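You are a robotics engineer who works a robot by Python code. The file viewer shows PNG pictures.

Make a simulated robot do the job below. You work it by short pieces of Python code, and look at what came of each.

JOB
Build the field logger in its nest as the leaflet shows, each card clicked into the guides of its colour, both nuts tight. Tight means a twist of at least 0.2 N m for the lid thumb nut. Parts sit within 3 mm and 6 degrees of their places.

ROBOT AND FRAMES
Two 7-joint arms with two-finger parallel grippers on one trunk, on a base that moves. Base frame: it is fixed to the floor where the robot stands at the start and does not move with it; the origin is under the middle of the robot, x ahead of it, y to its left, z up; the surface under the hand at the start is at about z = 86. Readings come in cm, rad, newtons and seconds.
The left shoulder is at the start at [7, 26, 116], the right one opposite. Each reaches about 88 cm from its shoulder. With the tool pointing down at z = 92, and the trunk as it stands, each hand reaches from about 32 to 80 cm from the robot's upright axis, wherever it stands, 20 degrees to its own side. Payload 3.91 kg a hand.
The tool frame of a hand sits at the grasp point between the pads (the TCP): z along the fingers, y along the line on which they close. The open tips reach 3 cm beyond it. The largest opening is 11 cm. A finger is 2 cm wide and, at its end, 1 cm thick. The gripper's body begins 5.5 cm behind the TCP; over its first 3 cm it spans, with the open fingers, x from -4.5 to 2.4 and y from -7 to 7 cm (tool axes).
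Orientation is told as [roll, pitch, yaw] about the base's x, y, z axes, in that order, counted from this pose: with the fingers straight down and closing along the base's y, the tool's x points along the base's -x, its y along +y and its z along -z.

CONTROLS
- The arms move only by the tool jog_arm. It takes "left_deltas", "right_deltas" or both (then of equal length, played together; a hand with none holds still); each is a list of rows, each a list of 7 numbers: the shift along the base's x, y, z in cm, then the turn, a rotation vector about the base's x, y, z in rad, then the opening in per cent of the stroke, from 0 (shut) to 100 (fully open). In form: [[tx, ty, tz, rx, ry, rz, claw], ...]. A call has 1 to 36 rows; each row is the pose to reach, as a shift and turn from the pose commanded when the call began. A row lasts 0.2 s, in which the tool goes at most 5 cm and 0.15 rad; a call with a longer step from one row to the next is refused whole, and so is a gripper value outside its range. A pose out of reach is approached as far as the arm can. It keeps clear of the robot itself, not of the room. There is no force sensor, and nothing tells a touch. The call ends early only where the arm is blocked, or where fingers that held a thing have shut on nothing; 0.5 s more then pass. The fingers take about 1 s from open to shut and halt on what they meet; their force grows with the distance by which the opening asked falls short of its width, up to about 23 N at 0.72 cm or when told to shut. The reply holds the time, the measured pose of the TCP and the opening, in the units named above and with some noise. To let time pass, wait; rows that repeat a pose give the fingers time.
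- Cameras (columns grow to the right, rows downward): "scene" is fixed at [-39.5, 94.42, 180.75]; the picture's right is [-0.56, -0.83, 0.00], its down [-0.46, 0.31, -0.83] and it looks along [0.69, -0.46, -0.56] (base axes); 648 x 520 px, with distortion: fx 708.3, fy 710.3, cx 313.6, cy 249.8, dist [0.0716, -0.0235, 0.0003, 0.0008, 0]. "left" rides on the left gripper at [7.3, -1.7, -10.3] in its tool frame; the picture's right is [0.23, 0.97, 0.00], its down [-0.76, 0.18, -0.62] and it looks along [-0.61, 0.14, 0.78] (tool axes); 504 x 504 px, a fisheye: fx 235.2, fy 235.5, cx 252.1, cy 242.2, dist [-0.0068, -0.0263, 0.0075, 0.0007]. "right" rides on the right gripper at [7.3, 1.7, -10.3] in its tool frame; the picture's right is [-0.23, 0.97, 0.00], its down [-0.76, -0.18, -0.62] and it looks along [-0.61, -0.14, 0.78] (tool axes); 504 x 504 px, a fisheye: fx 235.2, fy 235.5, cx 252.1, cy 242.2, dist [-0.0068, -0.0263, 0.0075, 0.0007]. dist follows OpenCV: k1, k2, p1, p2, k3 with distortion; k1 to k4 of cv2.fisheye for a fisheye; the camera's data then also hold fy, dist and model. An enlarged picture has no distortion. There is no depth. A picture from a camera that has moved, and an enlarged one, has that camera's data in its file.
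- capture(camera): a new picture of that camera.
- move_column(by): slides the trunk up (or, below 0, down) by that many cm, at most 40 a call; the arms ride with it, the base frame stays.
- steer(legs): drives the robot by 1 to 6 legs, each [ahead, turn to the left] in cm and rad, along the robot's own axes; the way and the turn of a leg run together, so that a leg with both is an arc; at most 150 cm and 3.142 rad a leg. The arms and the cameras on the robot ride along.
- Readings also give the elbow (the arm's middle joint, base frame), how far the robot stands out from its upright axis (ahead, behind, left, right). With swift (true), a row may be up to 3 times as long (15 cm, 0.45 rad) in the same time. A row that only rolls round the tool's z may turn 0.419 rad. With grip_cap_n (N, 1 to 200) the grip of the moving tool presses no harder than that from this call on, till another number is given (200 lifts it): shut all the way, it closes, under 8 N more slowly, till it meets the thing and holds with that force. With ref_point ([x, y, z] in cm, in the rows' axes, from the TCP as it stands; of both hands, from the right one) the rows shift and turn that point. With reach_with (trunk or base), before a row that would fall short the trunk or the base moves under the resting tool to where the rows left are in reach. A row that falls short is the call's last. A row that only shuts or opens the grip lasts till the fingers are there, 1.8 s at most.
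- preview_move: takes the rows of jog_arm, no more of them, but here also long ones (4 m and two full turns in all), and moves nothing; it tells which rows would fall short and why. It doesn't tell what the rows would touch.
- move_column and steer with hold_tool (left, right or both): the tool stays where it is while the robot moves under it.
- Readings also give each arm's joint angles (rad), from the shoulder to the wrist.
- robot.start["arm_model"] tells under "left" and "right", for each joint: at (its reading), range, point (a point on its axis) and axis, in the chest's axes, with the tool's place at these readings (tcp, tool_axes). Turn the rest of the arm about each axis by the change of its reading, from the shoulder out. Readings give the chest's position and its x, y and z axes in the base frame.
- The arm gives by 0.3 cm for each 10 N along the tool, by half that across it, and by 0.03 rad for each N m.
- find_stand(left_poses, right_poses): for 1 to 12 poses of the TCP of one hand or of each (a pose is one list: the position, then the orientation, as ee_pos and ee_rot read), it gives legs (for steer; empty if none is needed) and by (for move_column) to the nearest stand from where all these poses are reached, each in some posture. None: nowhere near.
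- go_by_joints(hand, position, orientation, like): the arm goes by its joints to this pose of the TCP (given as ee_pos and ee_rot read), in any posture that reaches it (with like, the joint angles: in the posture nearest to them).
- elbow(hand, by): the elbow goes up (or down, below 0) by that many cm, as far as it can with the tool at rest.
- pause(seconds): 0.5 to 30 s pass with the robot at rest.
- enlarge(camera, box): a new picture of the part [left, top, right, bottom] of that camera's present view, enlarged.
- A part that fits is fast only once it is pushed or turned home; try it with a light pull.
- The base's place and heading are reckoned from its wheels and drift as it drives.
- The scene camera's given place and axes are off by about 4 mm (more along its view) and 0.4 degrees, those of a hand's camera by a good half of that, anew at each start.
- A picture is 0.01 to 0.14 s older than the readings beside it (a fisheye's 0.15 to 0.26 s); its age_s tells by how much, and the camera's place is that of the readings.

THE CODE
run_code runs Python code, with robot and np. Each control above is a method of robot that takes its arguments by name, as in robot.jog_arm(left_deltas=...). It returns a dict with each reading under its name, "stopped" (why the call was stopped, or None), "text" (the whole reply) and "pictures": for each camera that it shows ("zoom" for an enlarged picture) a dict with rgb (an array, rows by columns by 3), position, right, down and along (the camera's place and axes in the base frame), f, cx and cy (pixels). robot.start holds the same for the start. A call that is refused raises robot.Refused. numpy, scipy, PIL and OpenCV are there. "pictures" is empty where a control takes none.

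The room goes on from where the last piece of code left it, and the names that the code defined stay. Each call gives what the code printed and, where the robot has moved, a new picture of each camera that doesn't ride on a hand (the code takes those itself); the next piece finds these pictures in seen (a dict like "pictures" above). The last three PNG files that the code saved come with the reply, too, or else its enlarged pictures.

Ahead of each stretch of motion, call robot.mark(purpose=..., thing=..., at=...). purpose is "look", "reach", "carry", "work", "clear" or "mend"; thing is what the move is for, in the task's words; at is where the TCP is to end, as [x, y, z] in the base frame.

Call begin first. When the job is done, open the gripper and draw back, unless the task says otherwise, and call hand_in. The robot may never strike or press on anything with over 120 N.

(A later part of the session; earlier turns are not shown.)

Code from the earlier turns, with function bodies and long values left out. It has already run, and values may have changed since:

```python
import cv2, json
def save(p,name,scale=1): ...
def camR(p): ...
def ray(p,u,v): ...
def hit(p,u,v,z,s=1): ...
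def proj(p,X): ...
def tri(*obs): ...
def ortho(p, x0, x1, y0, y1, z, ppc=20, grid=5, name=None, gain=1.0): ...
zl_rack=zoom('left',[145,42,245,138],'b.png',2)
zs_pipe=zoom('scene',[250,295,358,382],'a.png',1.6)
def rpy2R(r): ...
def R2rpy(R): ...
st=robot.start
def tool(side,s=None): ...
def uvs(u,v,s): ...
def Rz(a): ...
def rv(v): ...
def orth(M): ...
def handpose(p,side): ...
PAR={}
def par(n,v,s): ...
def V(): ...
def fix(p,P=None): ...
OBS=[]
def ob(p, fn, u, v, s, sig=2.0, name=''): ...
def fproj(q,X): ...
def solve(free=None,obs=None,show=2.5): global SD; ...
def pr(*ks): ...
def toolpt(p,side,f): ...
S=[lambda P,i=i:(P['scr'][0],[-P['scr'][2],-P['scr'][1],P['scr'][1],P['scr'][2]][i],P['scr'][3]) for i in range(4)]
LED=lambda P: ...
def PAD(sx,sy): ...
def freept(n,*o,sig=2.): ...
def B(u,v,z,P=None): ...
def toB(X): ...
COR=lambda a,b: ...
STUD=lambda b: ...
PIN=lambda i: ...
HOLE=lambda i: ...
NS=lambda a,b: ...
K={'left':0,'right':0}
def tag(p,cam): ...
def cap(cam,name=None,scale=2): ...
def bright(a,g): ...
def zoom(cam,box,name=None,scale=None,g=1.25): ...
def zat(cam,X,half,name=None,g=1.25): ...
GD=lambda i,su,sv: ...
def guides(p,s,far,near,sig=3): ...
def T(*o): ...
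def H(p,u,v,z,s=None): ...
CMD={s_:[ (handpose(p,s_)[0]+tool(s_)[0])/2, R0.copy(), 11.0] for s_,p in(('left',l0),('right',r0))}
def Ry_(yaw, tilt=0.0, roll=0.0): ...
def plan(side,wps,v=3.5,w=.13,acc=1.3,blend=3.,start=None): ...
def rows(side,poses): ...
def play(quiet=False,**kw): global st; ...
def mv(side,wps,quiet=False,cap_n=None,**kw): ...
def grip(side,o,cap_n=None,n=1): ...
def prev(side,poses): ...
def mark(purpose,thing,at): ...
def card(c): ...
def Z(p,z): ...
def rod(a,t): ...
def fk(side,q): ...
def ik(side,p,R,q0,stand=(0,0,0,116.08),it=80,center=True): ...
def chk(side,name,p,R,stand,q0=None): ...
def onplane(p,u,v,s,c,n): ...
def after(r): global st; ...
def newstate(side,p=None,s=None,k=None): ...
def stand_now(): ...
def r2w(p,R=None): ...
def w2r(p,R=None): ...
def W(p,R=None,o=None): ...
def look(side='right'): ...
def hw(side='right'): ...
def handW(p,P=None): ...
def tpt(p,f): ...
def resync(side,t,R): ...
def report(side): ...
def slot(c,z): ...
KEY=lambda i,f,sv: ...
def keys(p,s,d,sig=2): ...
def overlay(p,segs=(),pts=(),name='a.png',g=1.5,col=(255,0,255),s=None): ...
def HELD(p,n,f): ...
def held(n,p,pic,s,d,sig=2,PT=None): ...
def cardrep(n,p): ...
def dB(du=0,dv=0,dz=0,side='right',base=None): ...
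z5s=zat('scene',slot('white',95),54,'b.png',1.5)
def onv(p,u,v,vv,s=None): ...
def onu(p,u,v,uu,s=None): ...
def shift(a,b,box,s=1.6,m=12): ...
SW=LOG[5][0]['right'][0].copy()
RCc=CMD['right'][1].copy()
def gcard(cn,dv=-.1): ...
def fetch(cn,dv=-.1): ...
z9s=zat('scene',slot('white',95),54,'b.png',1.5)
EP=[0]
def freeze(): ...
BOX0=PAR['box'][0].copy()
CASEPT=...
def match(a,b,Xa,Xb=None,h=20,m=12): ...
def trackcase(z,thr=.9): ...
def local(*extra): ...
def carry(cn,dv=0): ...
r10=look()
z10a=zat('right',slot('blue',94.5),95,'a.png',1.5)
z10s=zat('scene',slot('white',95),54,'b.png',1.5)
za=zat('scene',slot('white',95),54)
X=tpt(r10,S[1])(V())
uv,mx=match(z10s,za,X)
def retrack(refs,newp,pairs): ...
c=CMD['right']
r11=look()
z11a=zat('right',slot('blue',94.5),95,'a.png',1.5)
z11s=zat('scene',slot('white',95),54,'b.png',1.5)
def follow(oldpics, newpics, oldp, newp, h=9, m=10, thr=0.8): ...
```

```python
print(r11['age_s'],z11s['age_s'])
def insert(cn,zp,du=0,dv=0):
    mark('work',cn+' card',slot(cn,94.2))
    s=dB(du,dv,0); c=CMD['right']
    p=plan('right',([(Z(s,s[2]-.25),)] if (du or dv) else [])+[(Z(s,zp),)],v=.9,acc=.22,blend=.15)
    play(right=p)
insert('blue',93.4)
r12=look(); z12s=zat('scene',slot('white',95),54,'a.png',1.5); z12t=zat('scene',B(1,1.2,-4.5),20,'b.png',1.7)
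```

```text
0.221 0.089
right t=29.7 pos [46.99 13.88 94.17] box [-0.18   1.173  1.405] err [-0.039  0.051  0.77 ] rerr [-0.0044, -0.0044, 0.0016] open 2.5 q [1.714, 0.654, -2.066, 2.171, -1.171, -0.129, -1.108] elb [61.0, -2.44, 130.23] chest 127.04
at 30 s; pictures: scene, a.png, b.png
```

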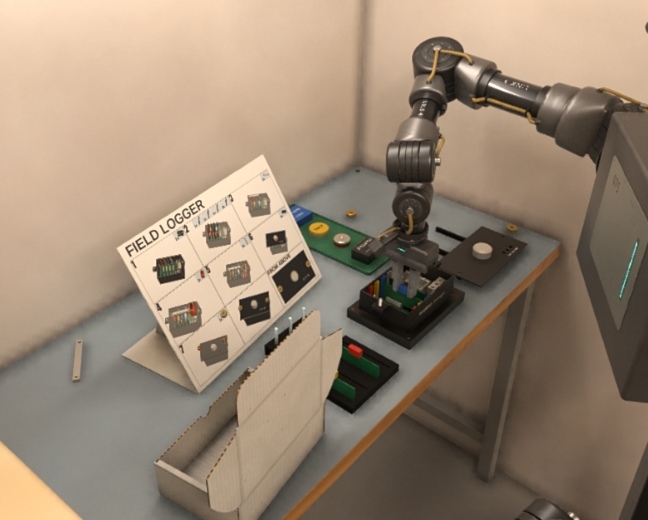

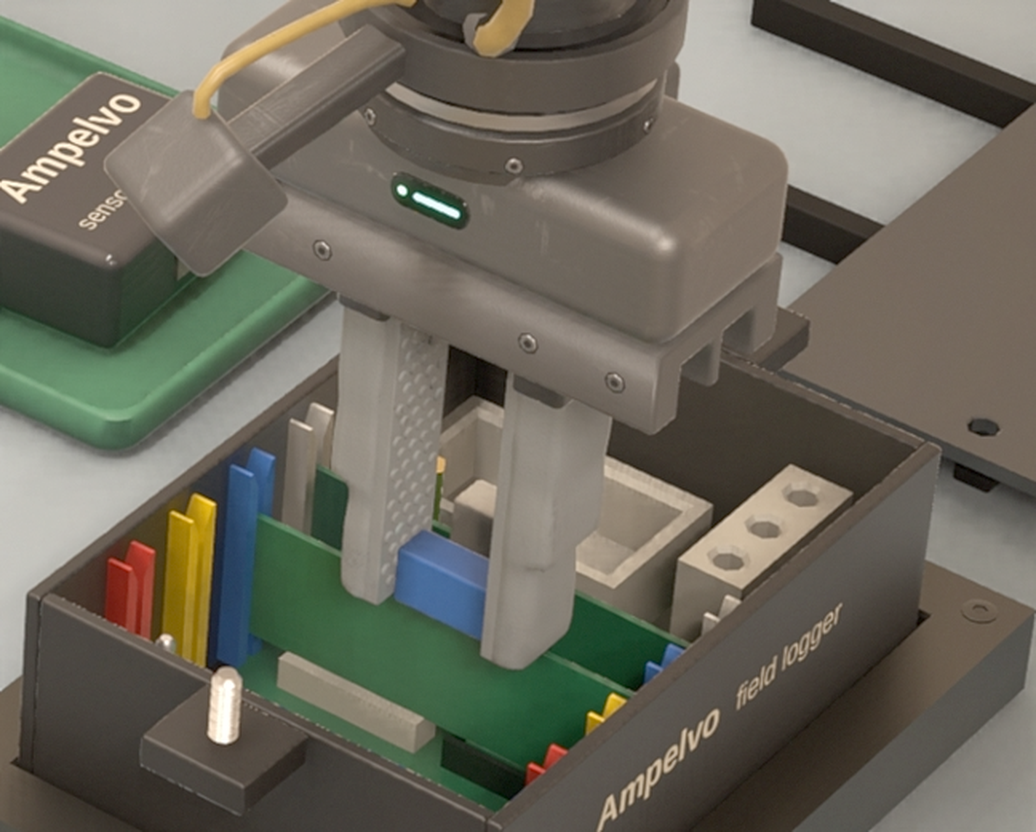

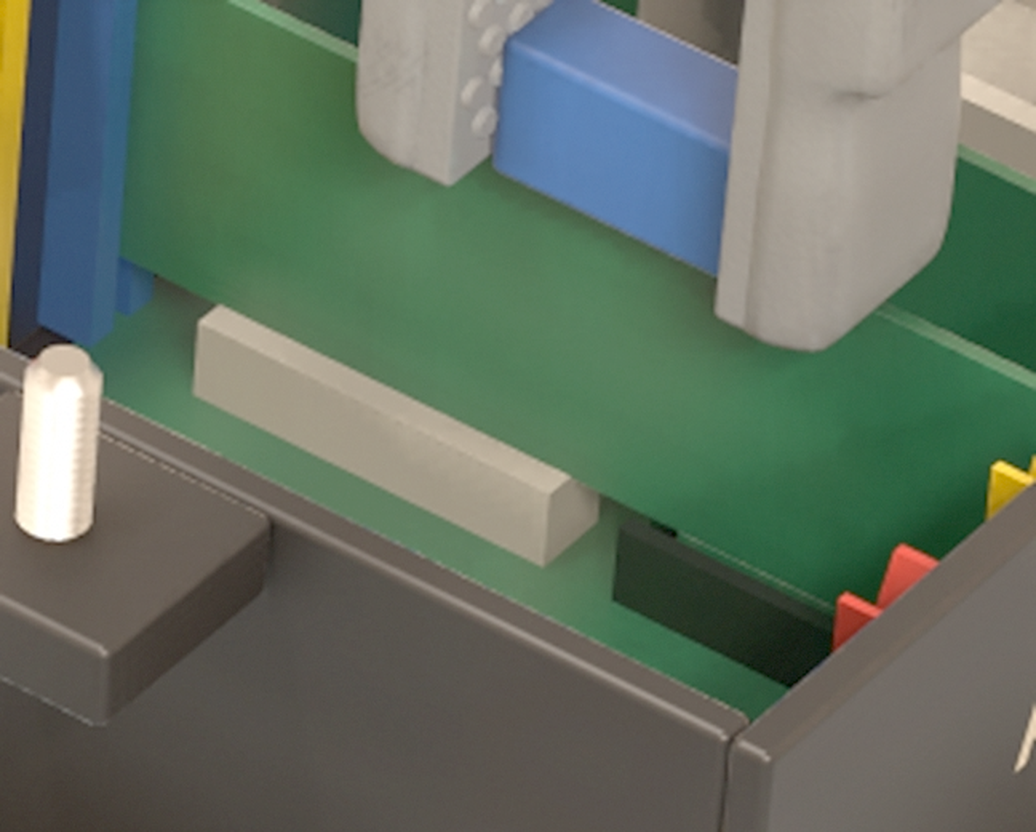

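```python
def pull(z,ref,X):
    c=CMD['right'];play(right=[(Z(c[0],z-.35),c[1],0),(Z(c[0],z),c[1],0)])
    zz=zat('scene',slot('white',95),54)
    for n,x in list(CASEPT.items())+[('PART',X)]:
        uv,mx=match(ref,zz,x,h=20 if n!='PART' else 12)
        if mx>.85: print(n,(uv-proj(fix(zz),x)[0]).round(1),end='; ')
    return zz
z13s=pull(94.42,z12s,B(1.2,1.75,-1.3)); zat('scene',B(1,1.2,-4.5),20,'b.png',1.7);
```

```text
right t=30.6 pos [47.02 13.89 94.2 ] box [-0.148  1.175  1.435] err [-0.009  0.061 -0.22 ] rerr [-0.0049, -0.0025, -0.0005] open 2.5 q [1.731, 0.646, -2.091, 2.176, -1.152, -0.127, -1.101] elb [60.69, -2.09, 130.71] chest 127.13
studL [-0.5 -0.4]; studR [-0.7 -0.8]; gRed [-0.2 -0. ]; gYel [-0.3 -0. ]; holes [-0.3 -0.2]; cNR [-0.3 -0.1]; cFL [-0.4 -0.4]; txt [-0.1 -0.6]; gN [-0.3 -0.3]; PART [-0.3 -1. ];
at 31 s; pictures: scene, b.png
```

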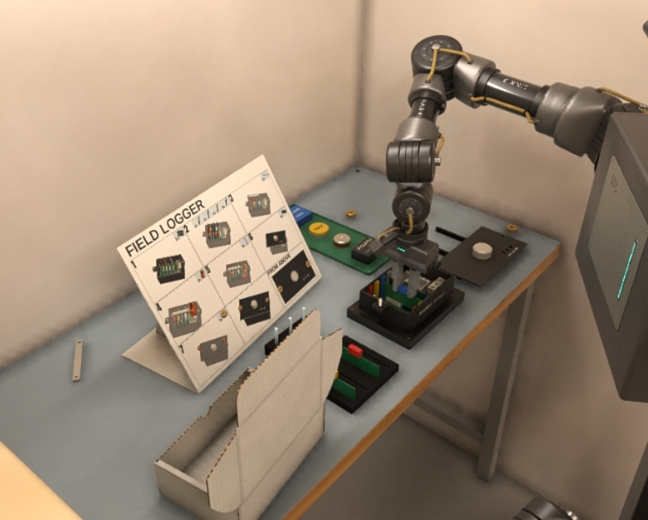

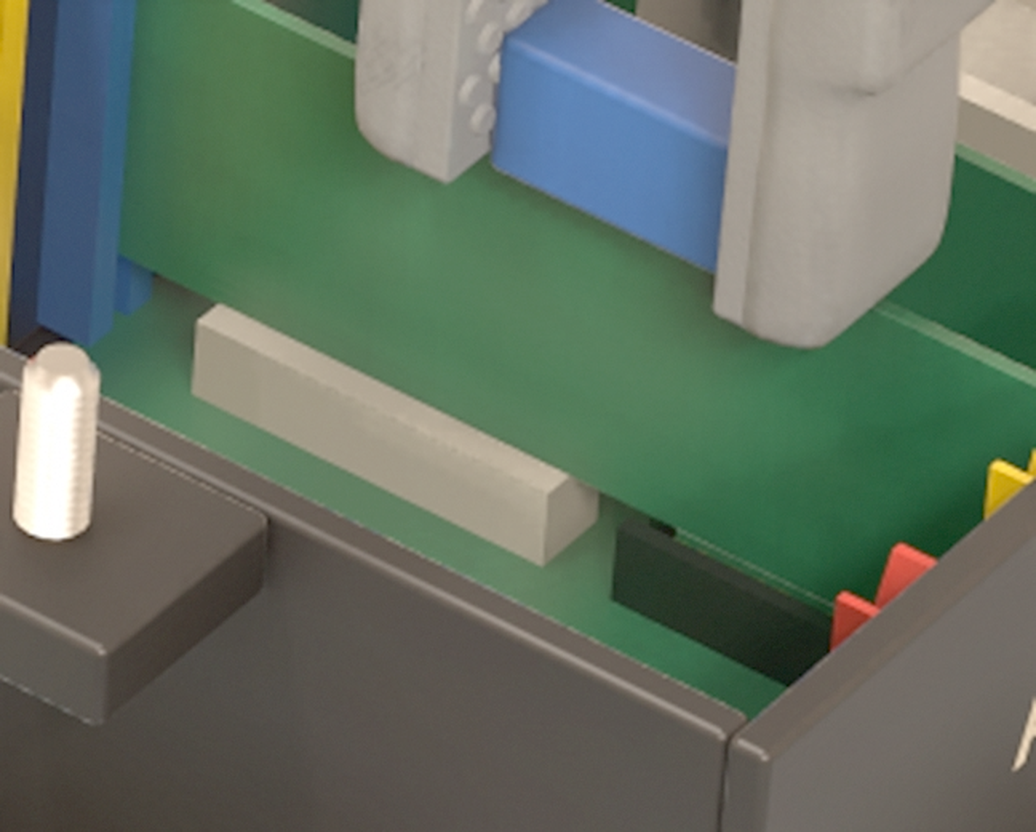

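```python
print('flap',toB(T((zs_pipe,884,321,1.6),(zl_rack,871,85,2))[0]),toB(card('yellow')))
SB=CMD['right'][0].copy()
def fetch(cn,dv=-.1,drop=.25,dz=.08):
    g=gcard(cn,dv)+[0,0,dz]; s=CMD['right'][0]-[0,0,drop]
    mark('reach',cn+' card',Z(card(cn),93.4))
    p=[(s,RCc,0),(s,RCc,4.0)]+plan('right',[(Z(s,99.2),None,4.0),(Z(g,99.2),),(g,)],blend=[2.4,2.8],v=3.2,acc=.9,start=(s,RCc,4.0))
    p.append((g,RCc,0)); play(right=p)
freeze()
fetch('yellow',-.5)
r14=look(); z14a=zat('right',Z(card('yellow'),90.5),95,'a.png',1.4); z14s=zat('scene',slot('white',95),54,'b.png',1.5);save(r14,'c.png',2)
trackcase(z14s);local();freeze()
```

```text
flap [-7.646 31.807 12.709] [-3.052 28.734 -2.488]
right t=35.2 pos [36.98 39.33 93.55] box [-3.02  28.372  0.762] err [0.035 0.183 0.156] rerr [-0.0049, -0.0025, 0.0025] open 2.5 q [1.66, -0.051, -2.018, 1.347, -1.152, 0.185, -1.155] elb [45.57, 19.18, 129.04] chest 126.93
case points ['studL', 'studR', 'gRed', 'gYel', 'holes', 'cNR', 'cFL', 'txt']
rms 0.5952390554159912
case moved [0.06  0.055 0.   ] 0.0004
at 35 s; pictures: scene, a.png, b.png, c.png
```

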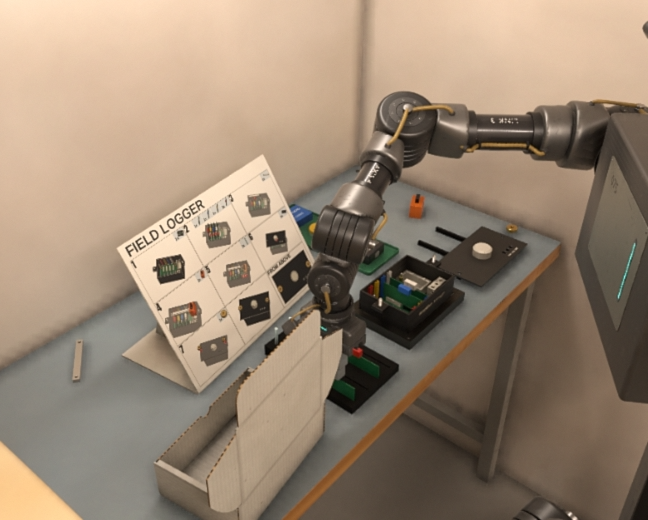

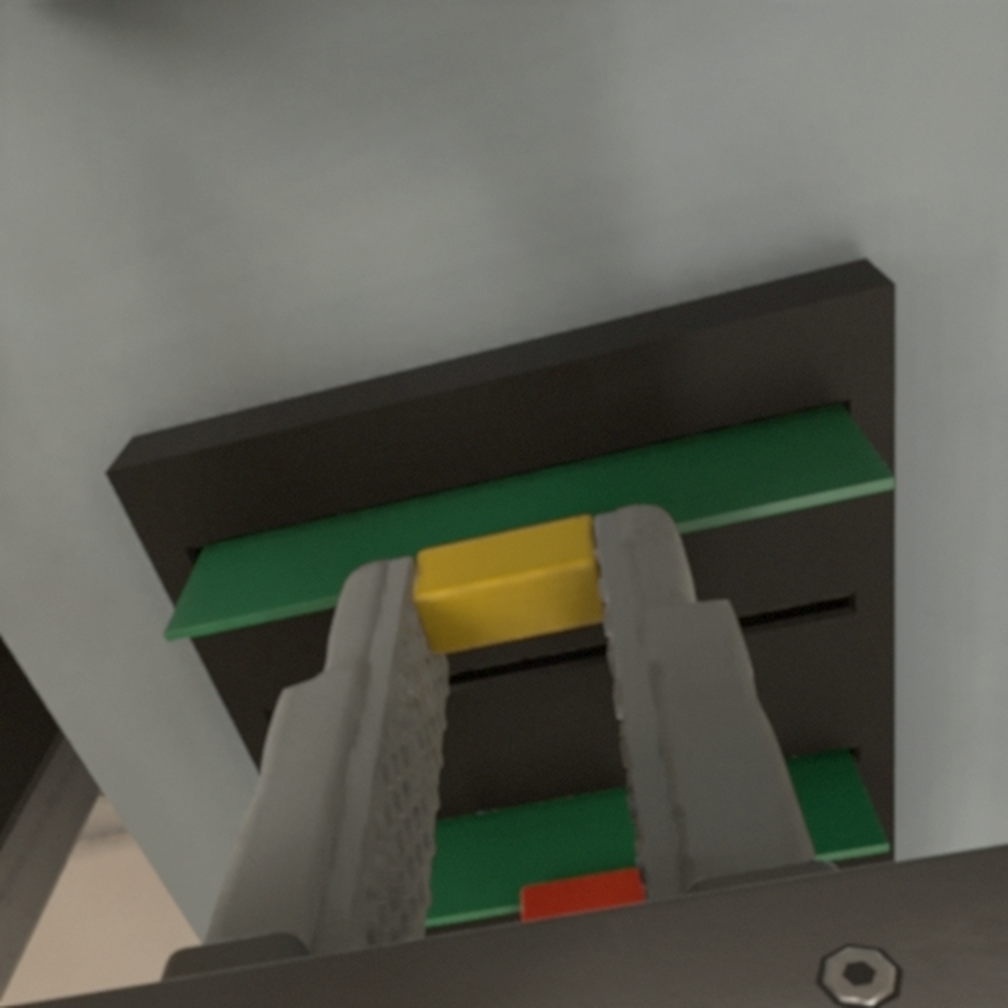

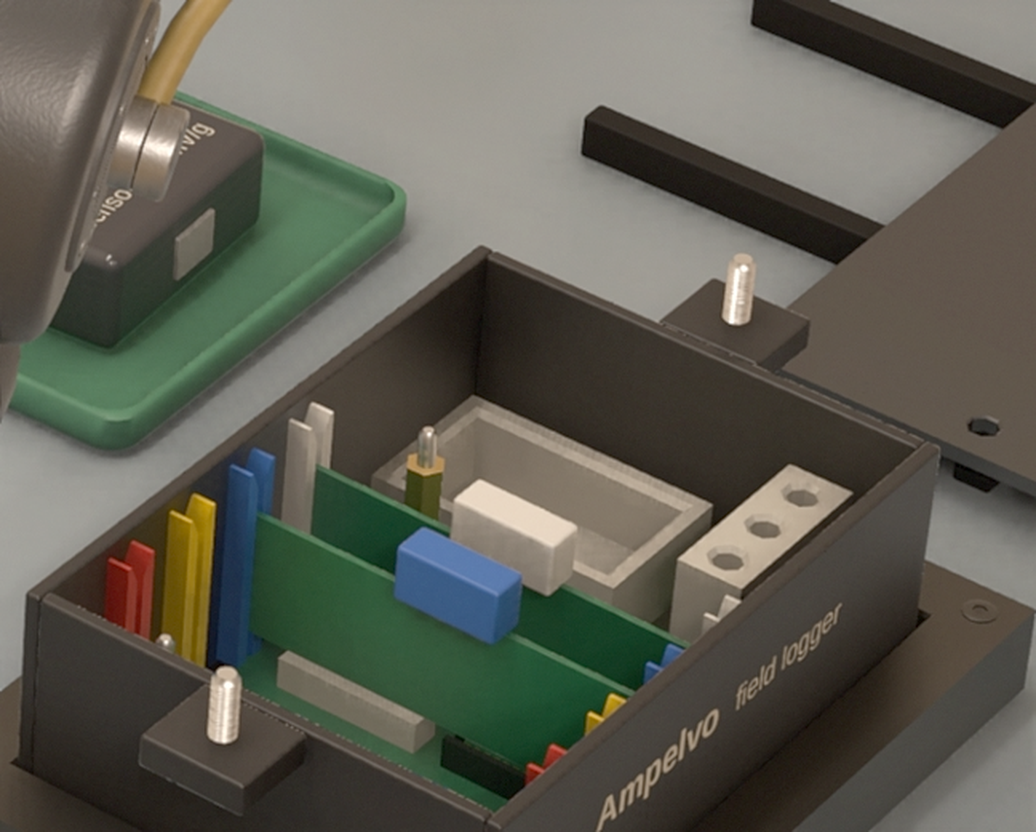

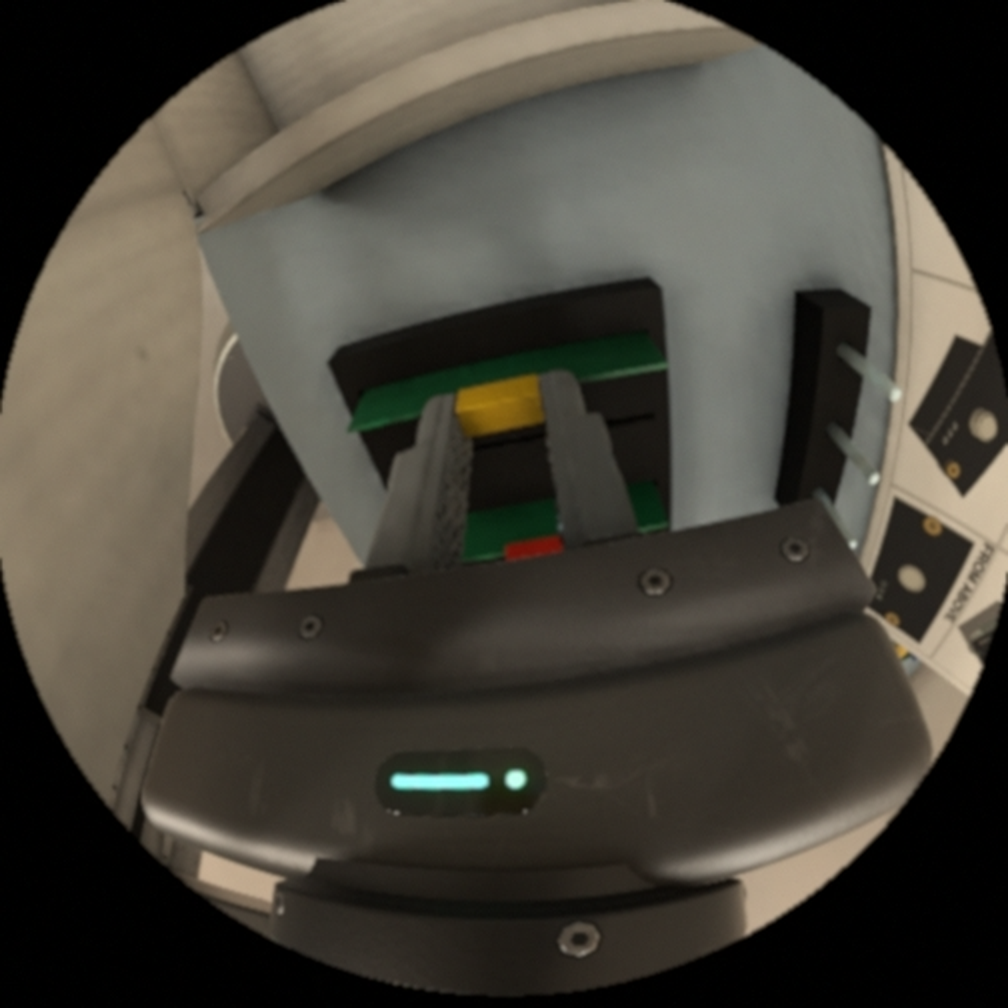

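```python
def soft(p,d=(0,0,1),steps=(.25,.06,0)):
    # ends a path gently: the last pose is approached in ever smaller steps along d
    e,R,o=p[-1]; d=np.array(d,float)
    q=[x for x in p[:-1]]
    while q and np.linalg.norm(q[-1][0]-e)<steps[0]*1.6: q.pop()
    return q+[(e+d*s,R,o) for s in steps]
def carry(cn,dv=0,du=0,zh=99.5):
    g=CMD['right'][0]
    old=BOX0[:3]+Rz(BOX0[3])@[0,-.988,0]; d=(slot(cn,0)-old)@Rz(BOX0[3])
    h=Z(dB(d[0]+du,d[1]+dv,0,base=SW),zh)
    mark('carry',cn+' card',slot(cn,94.3))
    p=soft(plan('right',[(Z(g,102.4),),(Z(h,102.4),),(h,)],blend=[2.5,1.4],v=3.2,acc=.8))
    play(right=p)
carry('yellow',-.58,-.04,99.55)
r15=look(); z15a=zat('right',slot('yellow',94.5),95,'a.png',1.5); z15s=zat('scene',slot('white',95),54,'b.png',1.5)
```

```text
right t=39.0 pos [46.58 15.64 99.51] box [-0.114  2.982  6.744] err [-0.023  0.024 -0.04 ] rerr [0.0017, -0.0038, 0.0015] open 2.5 q [1.826, 0.628, -1.993, 2.204, -1.234, 0.005, -1.037] elb [59.92, -1.83, 133.92] chest 127.08
at 39 s; pictures: scene, a.png, b.png
```

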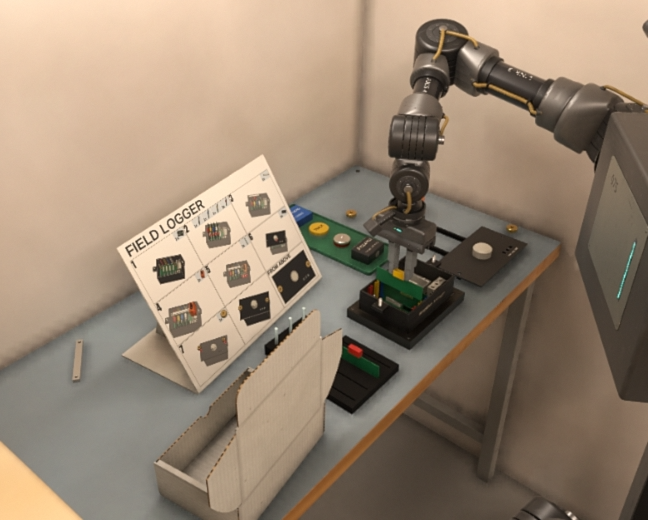

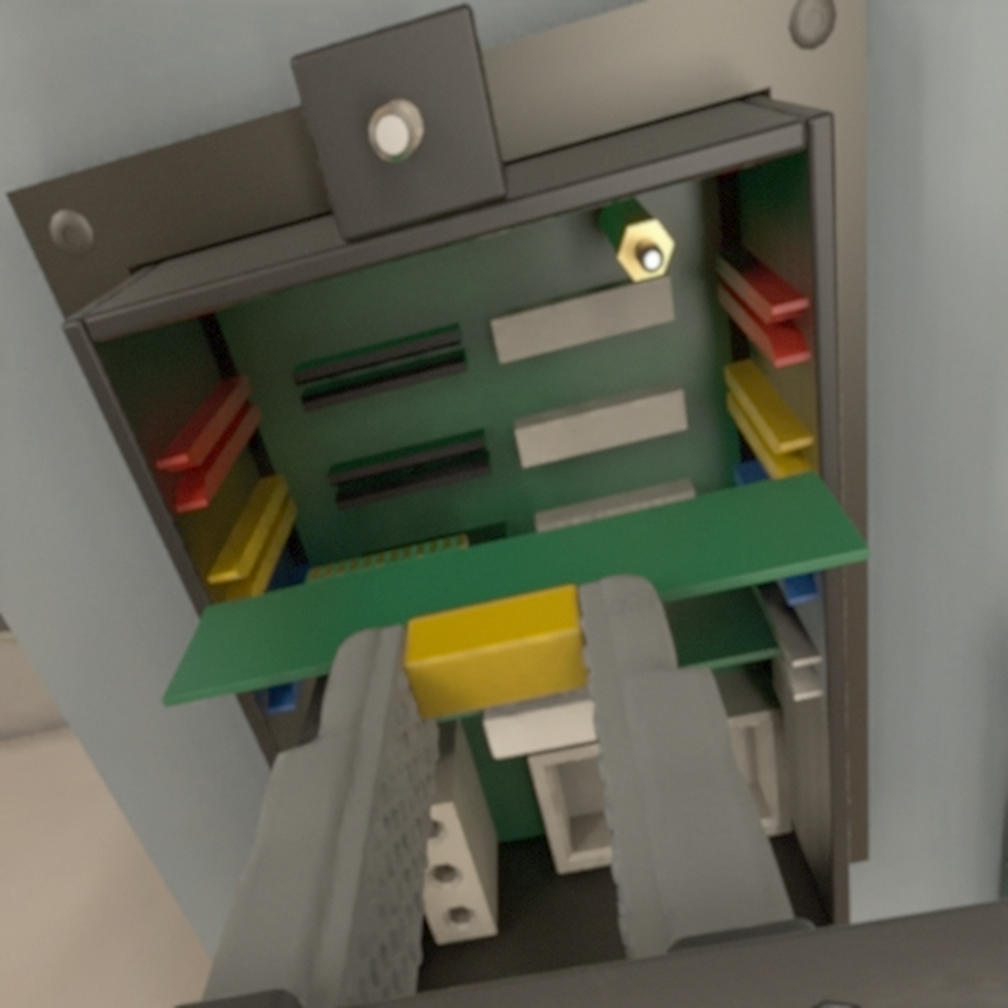

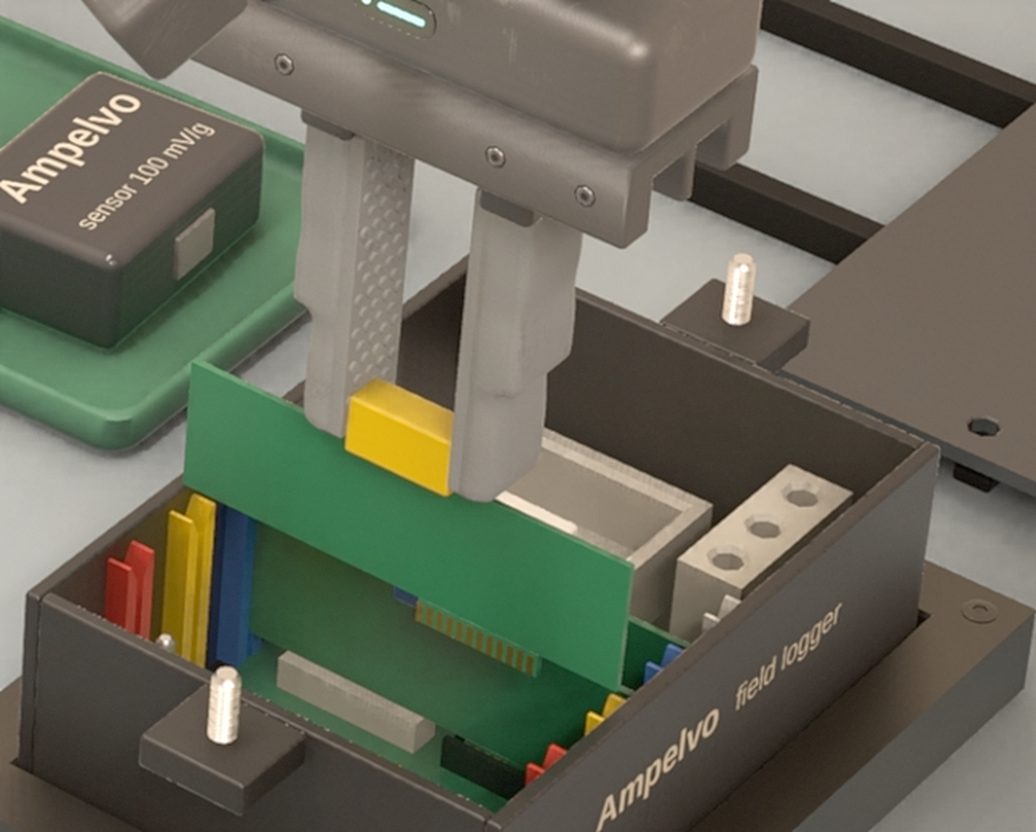

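```python
trackcase(z15s)
keys(z15a,2,{0:[(490,319),(500,364),(671,279),(675,322)],1:[(514,427),(523,468),(684,390),(688,429)]})
ob(z15a,PIN(0),652,260,2);ob(z15a,STUD(1),391,135,2)
for f,uv in [(S[0],(585,195)),(S[1],(495,156)),(S[2],(284,64))]: ob(z15s,tpt(r15,f),*uv,1.6,2,'tool')
par('hy',[.3,0,3.2,0,0,0],np.array([.15,.03,.15,.01,.03,.01]))
held('hy',r15,z15a,2,dict(botN=(207,606),botF=(816,472),topN=(164,700),topF=(868,548),tongN=(310,571),tongF=(468,535)))
held('hy',r15,z15s,1.6,dict(botN=(617,688),botF=(184,484),topN=(629,565),topF=(191,361),tongN=(536,675),tongF=(414,620)))
local('hy');pr('hy');cardrep('hy',r15);print(toB(slot('yellow',90)))
```

```text
case points ['studL', 'studR', 'gRed', 'holes', 'cNR', 'cFL', 'txt']
rms 0.6968662370866109
case moved [0.062 0.056 0.001] 0.0002
hy [0.3582, 0.0204, 3.1971, 0.0057, 0.0129, 0.003] +- [0.0243, 0.0166, 0.0304, 0.0042, 0.0075, 0.0034]
botN [-5.501  3.514  0.397]
botF [5.425 3.488 0.378]
topN [-5.495  3.476  3.517]
topF [5.43  3.449 3.498]
hand [-0.065  3.106  6.705] 99.51516521963791 [ 0.004 -0.001 -1.29 ] cmd [-0.101  2.952  6.783]
[-0.     3.393 -2.811]
at 39 s; pictures: none, as the robot has not moved
```

```python
insert('yellow',93.55,.04,-.09)
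r16=look(); z16s=zat('scene',slot('white',95),54,'a.png',1.5); z16a=zat('right',slot('yellow',90),100,'b.png',1.6)
```

```text
right t=41.5 pos [46.47 15.64 94.27] box [-0.223  3.006  1.503] err [-0.196  0.1    0.72 ] rerr [0.003, -0.0086, 0.0015] open 2.5 q [1.71, 0.614, -2.046, 2.14, -1.178, -0.117, -1.096] elb [60.26, -1.02, 130.05] chest 127.0
at 41 s; pictures: scene, a.png, b.png
```

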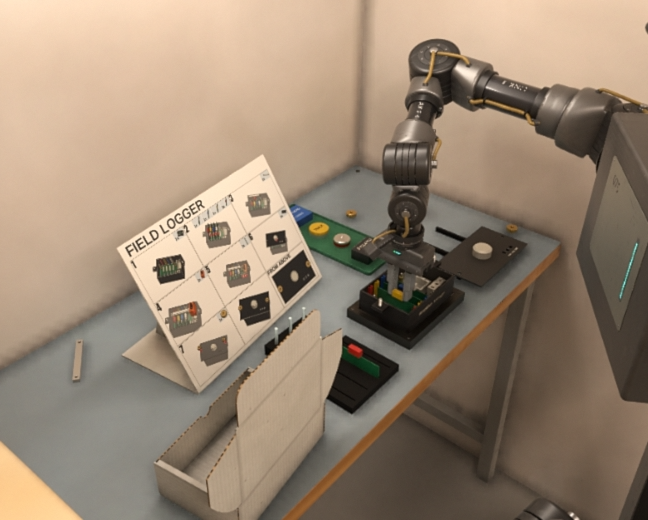

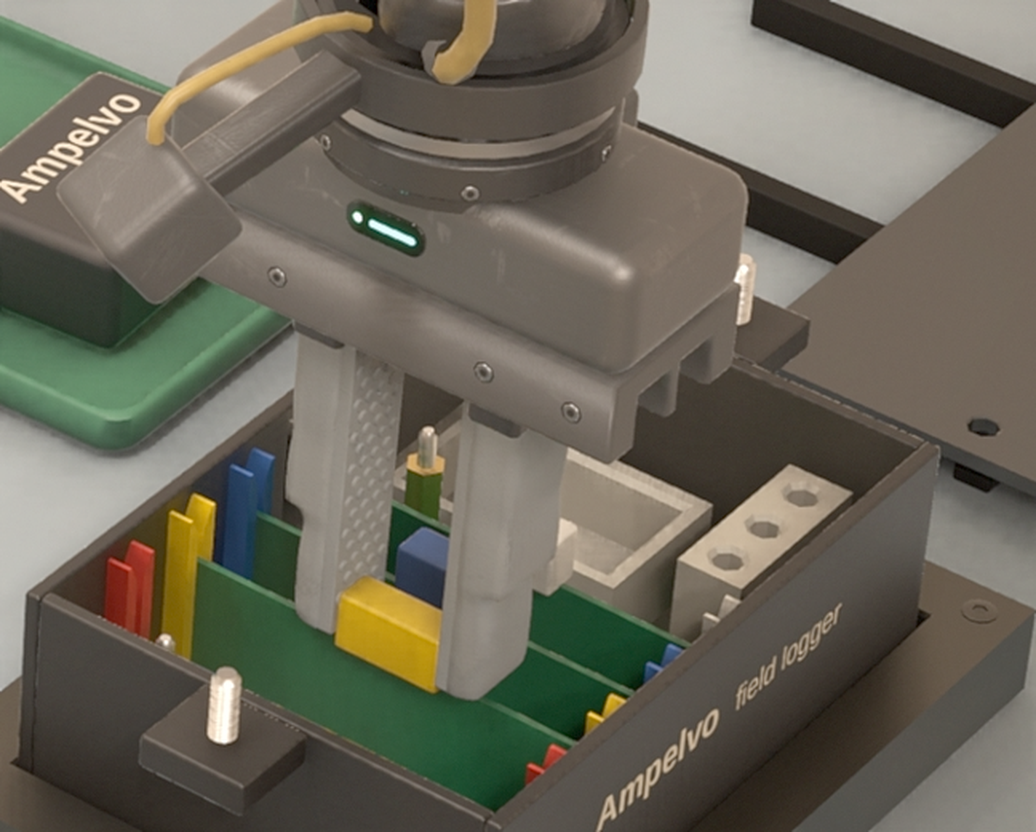

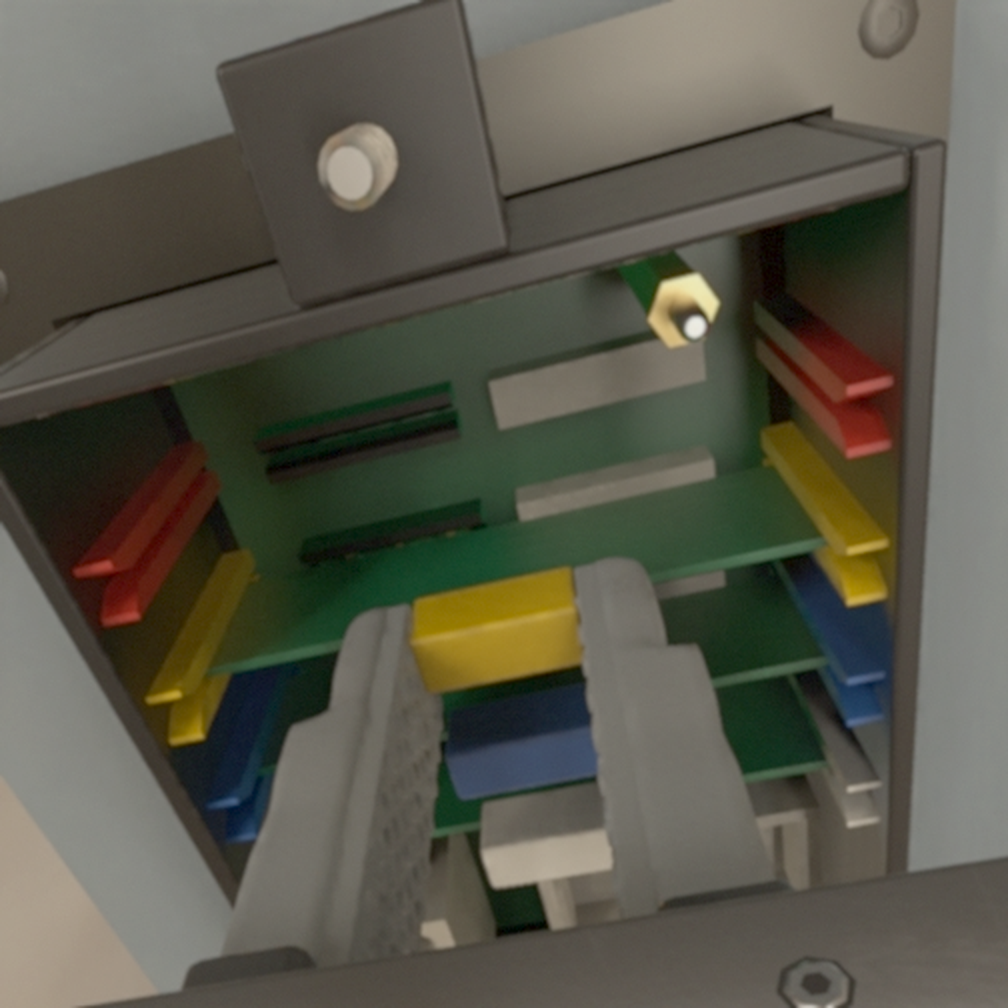

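```python
print(onv(z16s,198,560,3.39+.085),onv(z16s,258,514,1.2+.085))
z17s=pull(94.68,z16s,B(1.2,3.95,-1.3)); look(); zat('right',slot('yellow',90),100,'b.png',1.6);
```

```text
[ 5.009  3.475 -1.564] [ 5.     1.285 -1.576]
right t=42.1 pos [46.52 15.67 94.31] box [-0.167  3.022  1.543] err [-0.146  0.13  -0.37 ] rerr [-0.0026, 0.0002, 0.0015] open 2.5 q [1.714, 0.616, -2.042, 2.145, -1.182, -0.106, -1.091] elb [59.99, -1.09, 130.24] chest 126.95
studL [-0. -0.]; studR [-2.7 -1.4]; gRed [ 0.1 -0. ]; gYel [-0. -0.]; holes [-0.  -0.1]; cNR [-0.  -0.1]; cFL [-0.1 -0.1]; txt [-0.  -0.1]; gN [-0.  -0.1]; PART [-1.  -0.8];
at 42 s; pictures: scene, b.png
```

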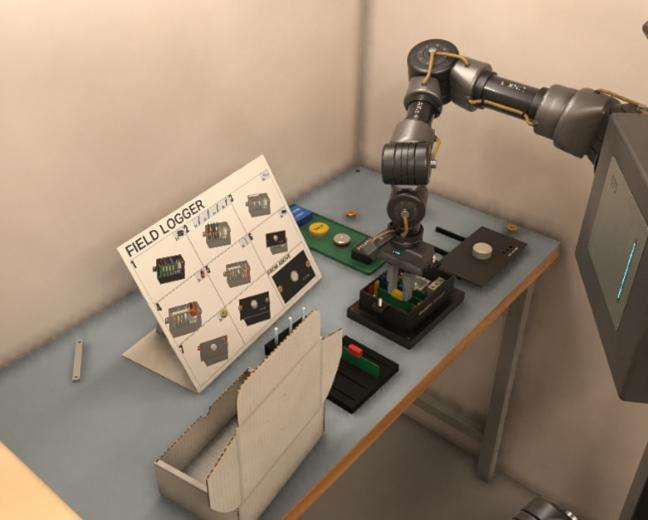

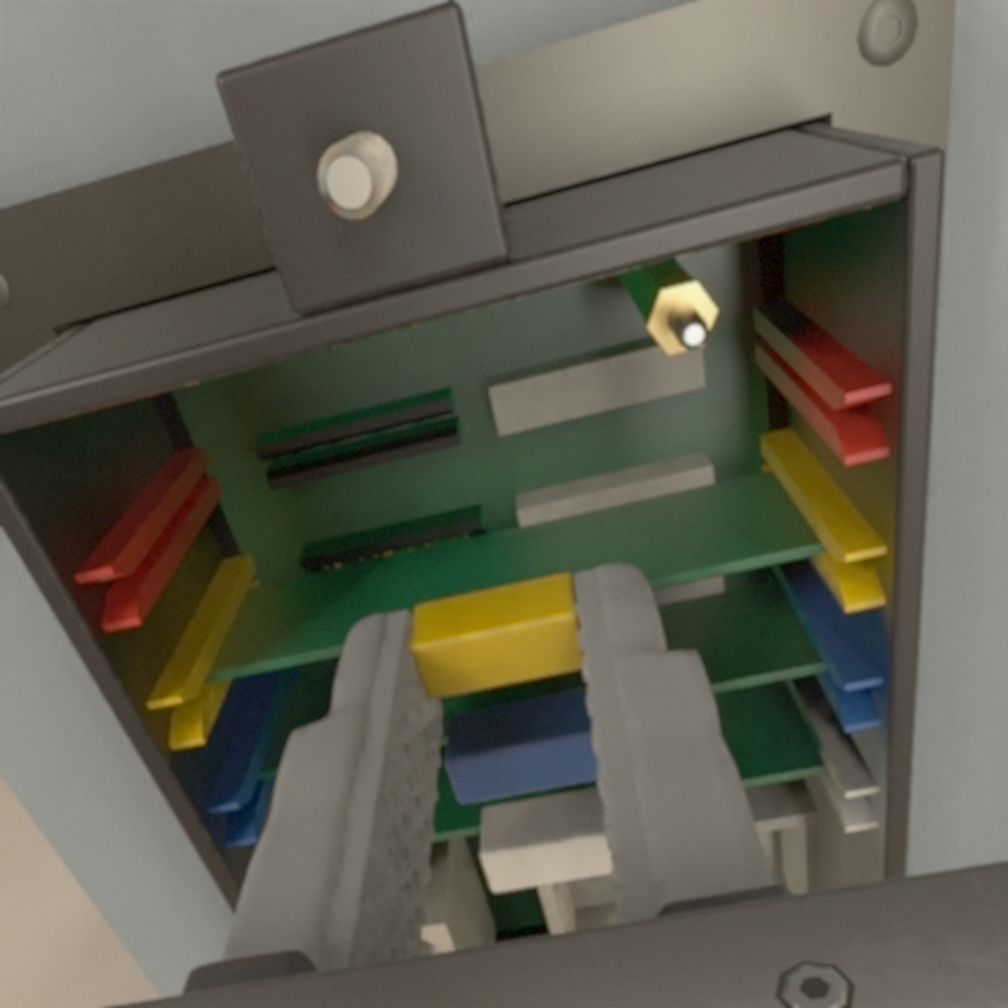

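```python
def moved(ref,X):
    zz=zat('scene',slot('white',95),54)
    for n,x in list(CASEPT.items())+[('PART',X)]:
        uv,mx=match(ref,zz,x,h=20 if n!='PART' else 12)
        if mx>.85: print(n,(uv-proj(fix(zz),x)[0]).round(1),end='; ')
    return zz
moved(z16s,B(1.2,3.95,-1.3));p=cap('right');print(handpose(p,'right')[0],p['age_s'])
```

```text
studL [-0. -0.]; studR [-2.7 -1.4]; gRed [ 0.1 -0. ]; gYel [-0. -0.]; holes [-0.  -0.1]; cNR [-0.  -0.1]; cFL [-0.1 -0.1]; txt [-0.  -0.1]; gN [-0.  -0.1]; PART [-1.  -0.8]; [46.643 15.611 94.242] 0.209
at 42 s; pictures: 153_zoom.png
```

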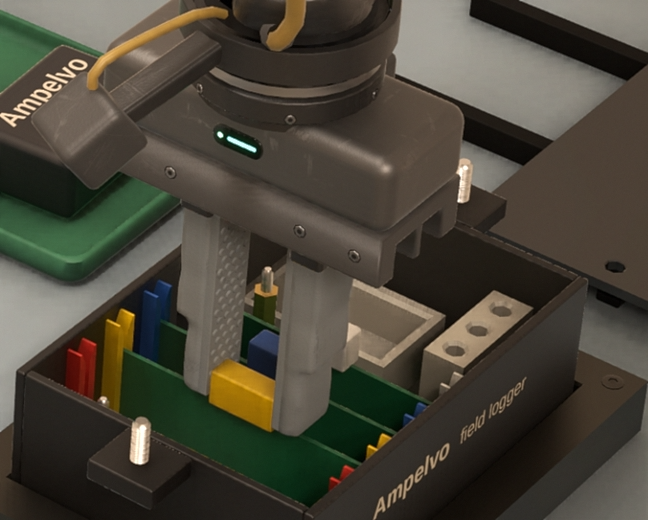

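```python
c=CMD['right'];play(right=[(c[0],c[1],0)]*2)
moved(z16s,B(1.2,3.95,-1.3));look();zat('right',slot('yellow',90),100,'b.png',1.6);
```

```text
right t=42.5 pos [46.6  15.63 94.36] box [-0.101  2.962  1.593] err [-0.066  0.09  -0.32 ] rerr [-0.0026, 0.0002, 0.0015] open 2.5 q [1.714, 0.618, -2.042, 2.143, -1.182, -0.106, -1.093] elb [60.4, -0.92, 130.35] chest 127.0
studL [-0.7 -0.9]; studR [-3.5 -2.6]; gRed [-0.2 -0.2]; gYel [-0.4 -0.2]; holes [-0.3 -1.3]; cNR [-0.7 -0.9]; cFL [-0.6 -0.2]; txt [-0.  -1.7]; gN [-0.5 -1.5]; PART [-1.1 -1.8];
at 43 s; pictures: scene, b.png
```

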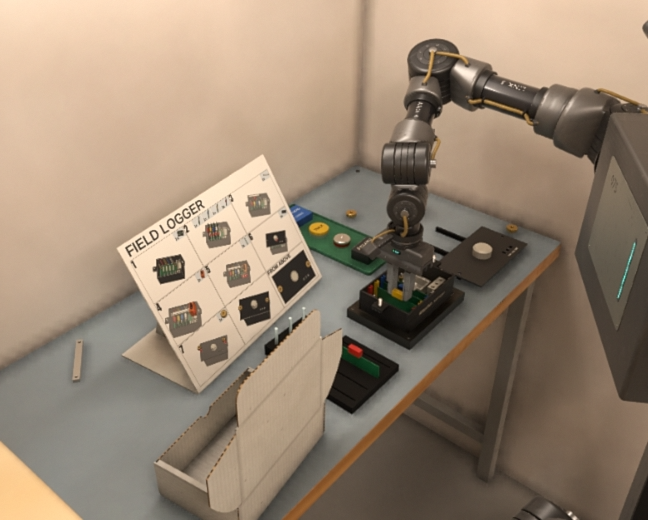

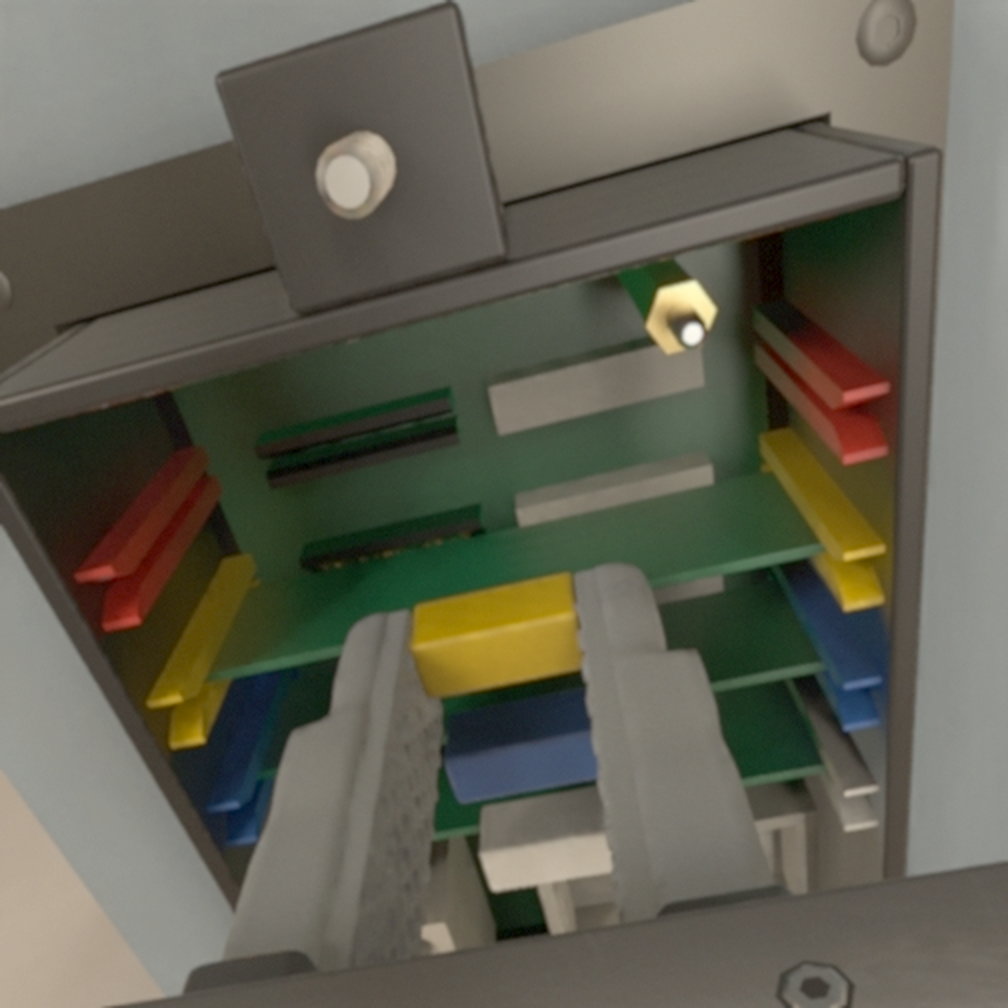

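```python
freeze()
fetch('red',-.3,drop=.45,dz=.04)
r18=look(); z18a=zat('right',Z(card('red'),90.5),95,'c.png',1.4)
if 2.4<st['right_opening']<2.65:
    carry('red',-.42,0,99.5)
    r19=look(); z19a=zat('right',slot('red',94.5),95,'a.png',1.5); z19s=zat('scene',slot('white',95),54,'b.png',1.5)
```

```text
right t=46.8 pos [38.78 32.51 93.31] box [-3.121 21.317  0.527] err [-0.022  0.078 -0.038] rerr [-0.0045, -0.0003, -0.0005] open 2.5 q [1.66, 0.134, -1.99, 1.649, -1.161, 0.058, -1.061] elb [50.87, 14.55, 129.36] chest 127.07
right t=50.0 pos [46.19 18.03 99.4 ] box [0.146 5.388 6.631] err [ 0.174  0.137 -0.1  ] rerr [-0.0016, 0.0005, -0.0005] open 2.5 q [1.864, 0.553, -2.056, 2.14, -1.164, 0.037, -1.035] elb [58.78, 0.76, 135.75] chest 127.05
at 50 s; pictures: scene, c.png, a.png, b.png
```

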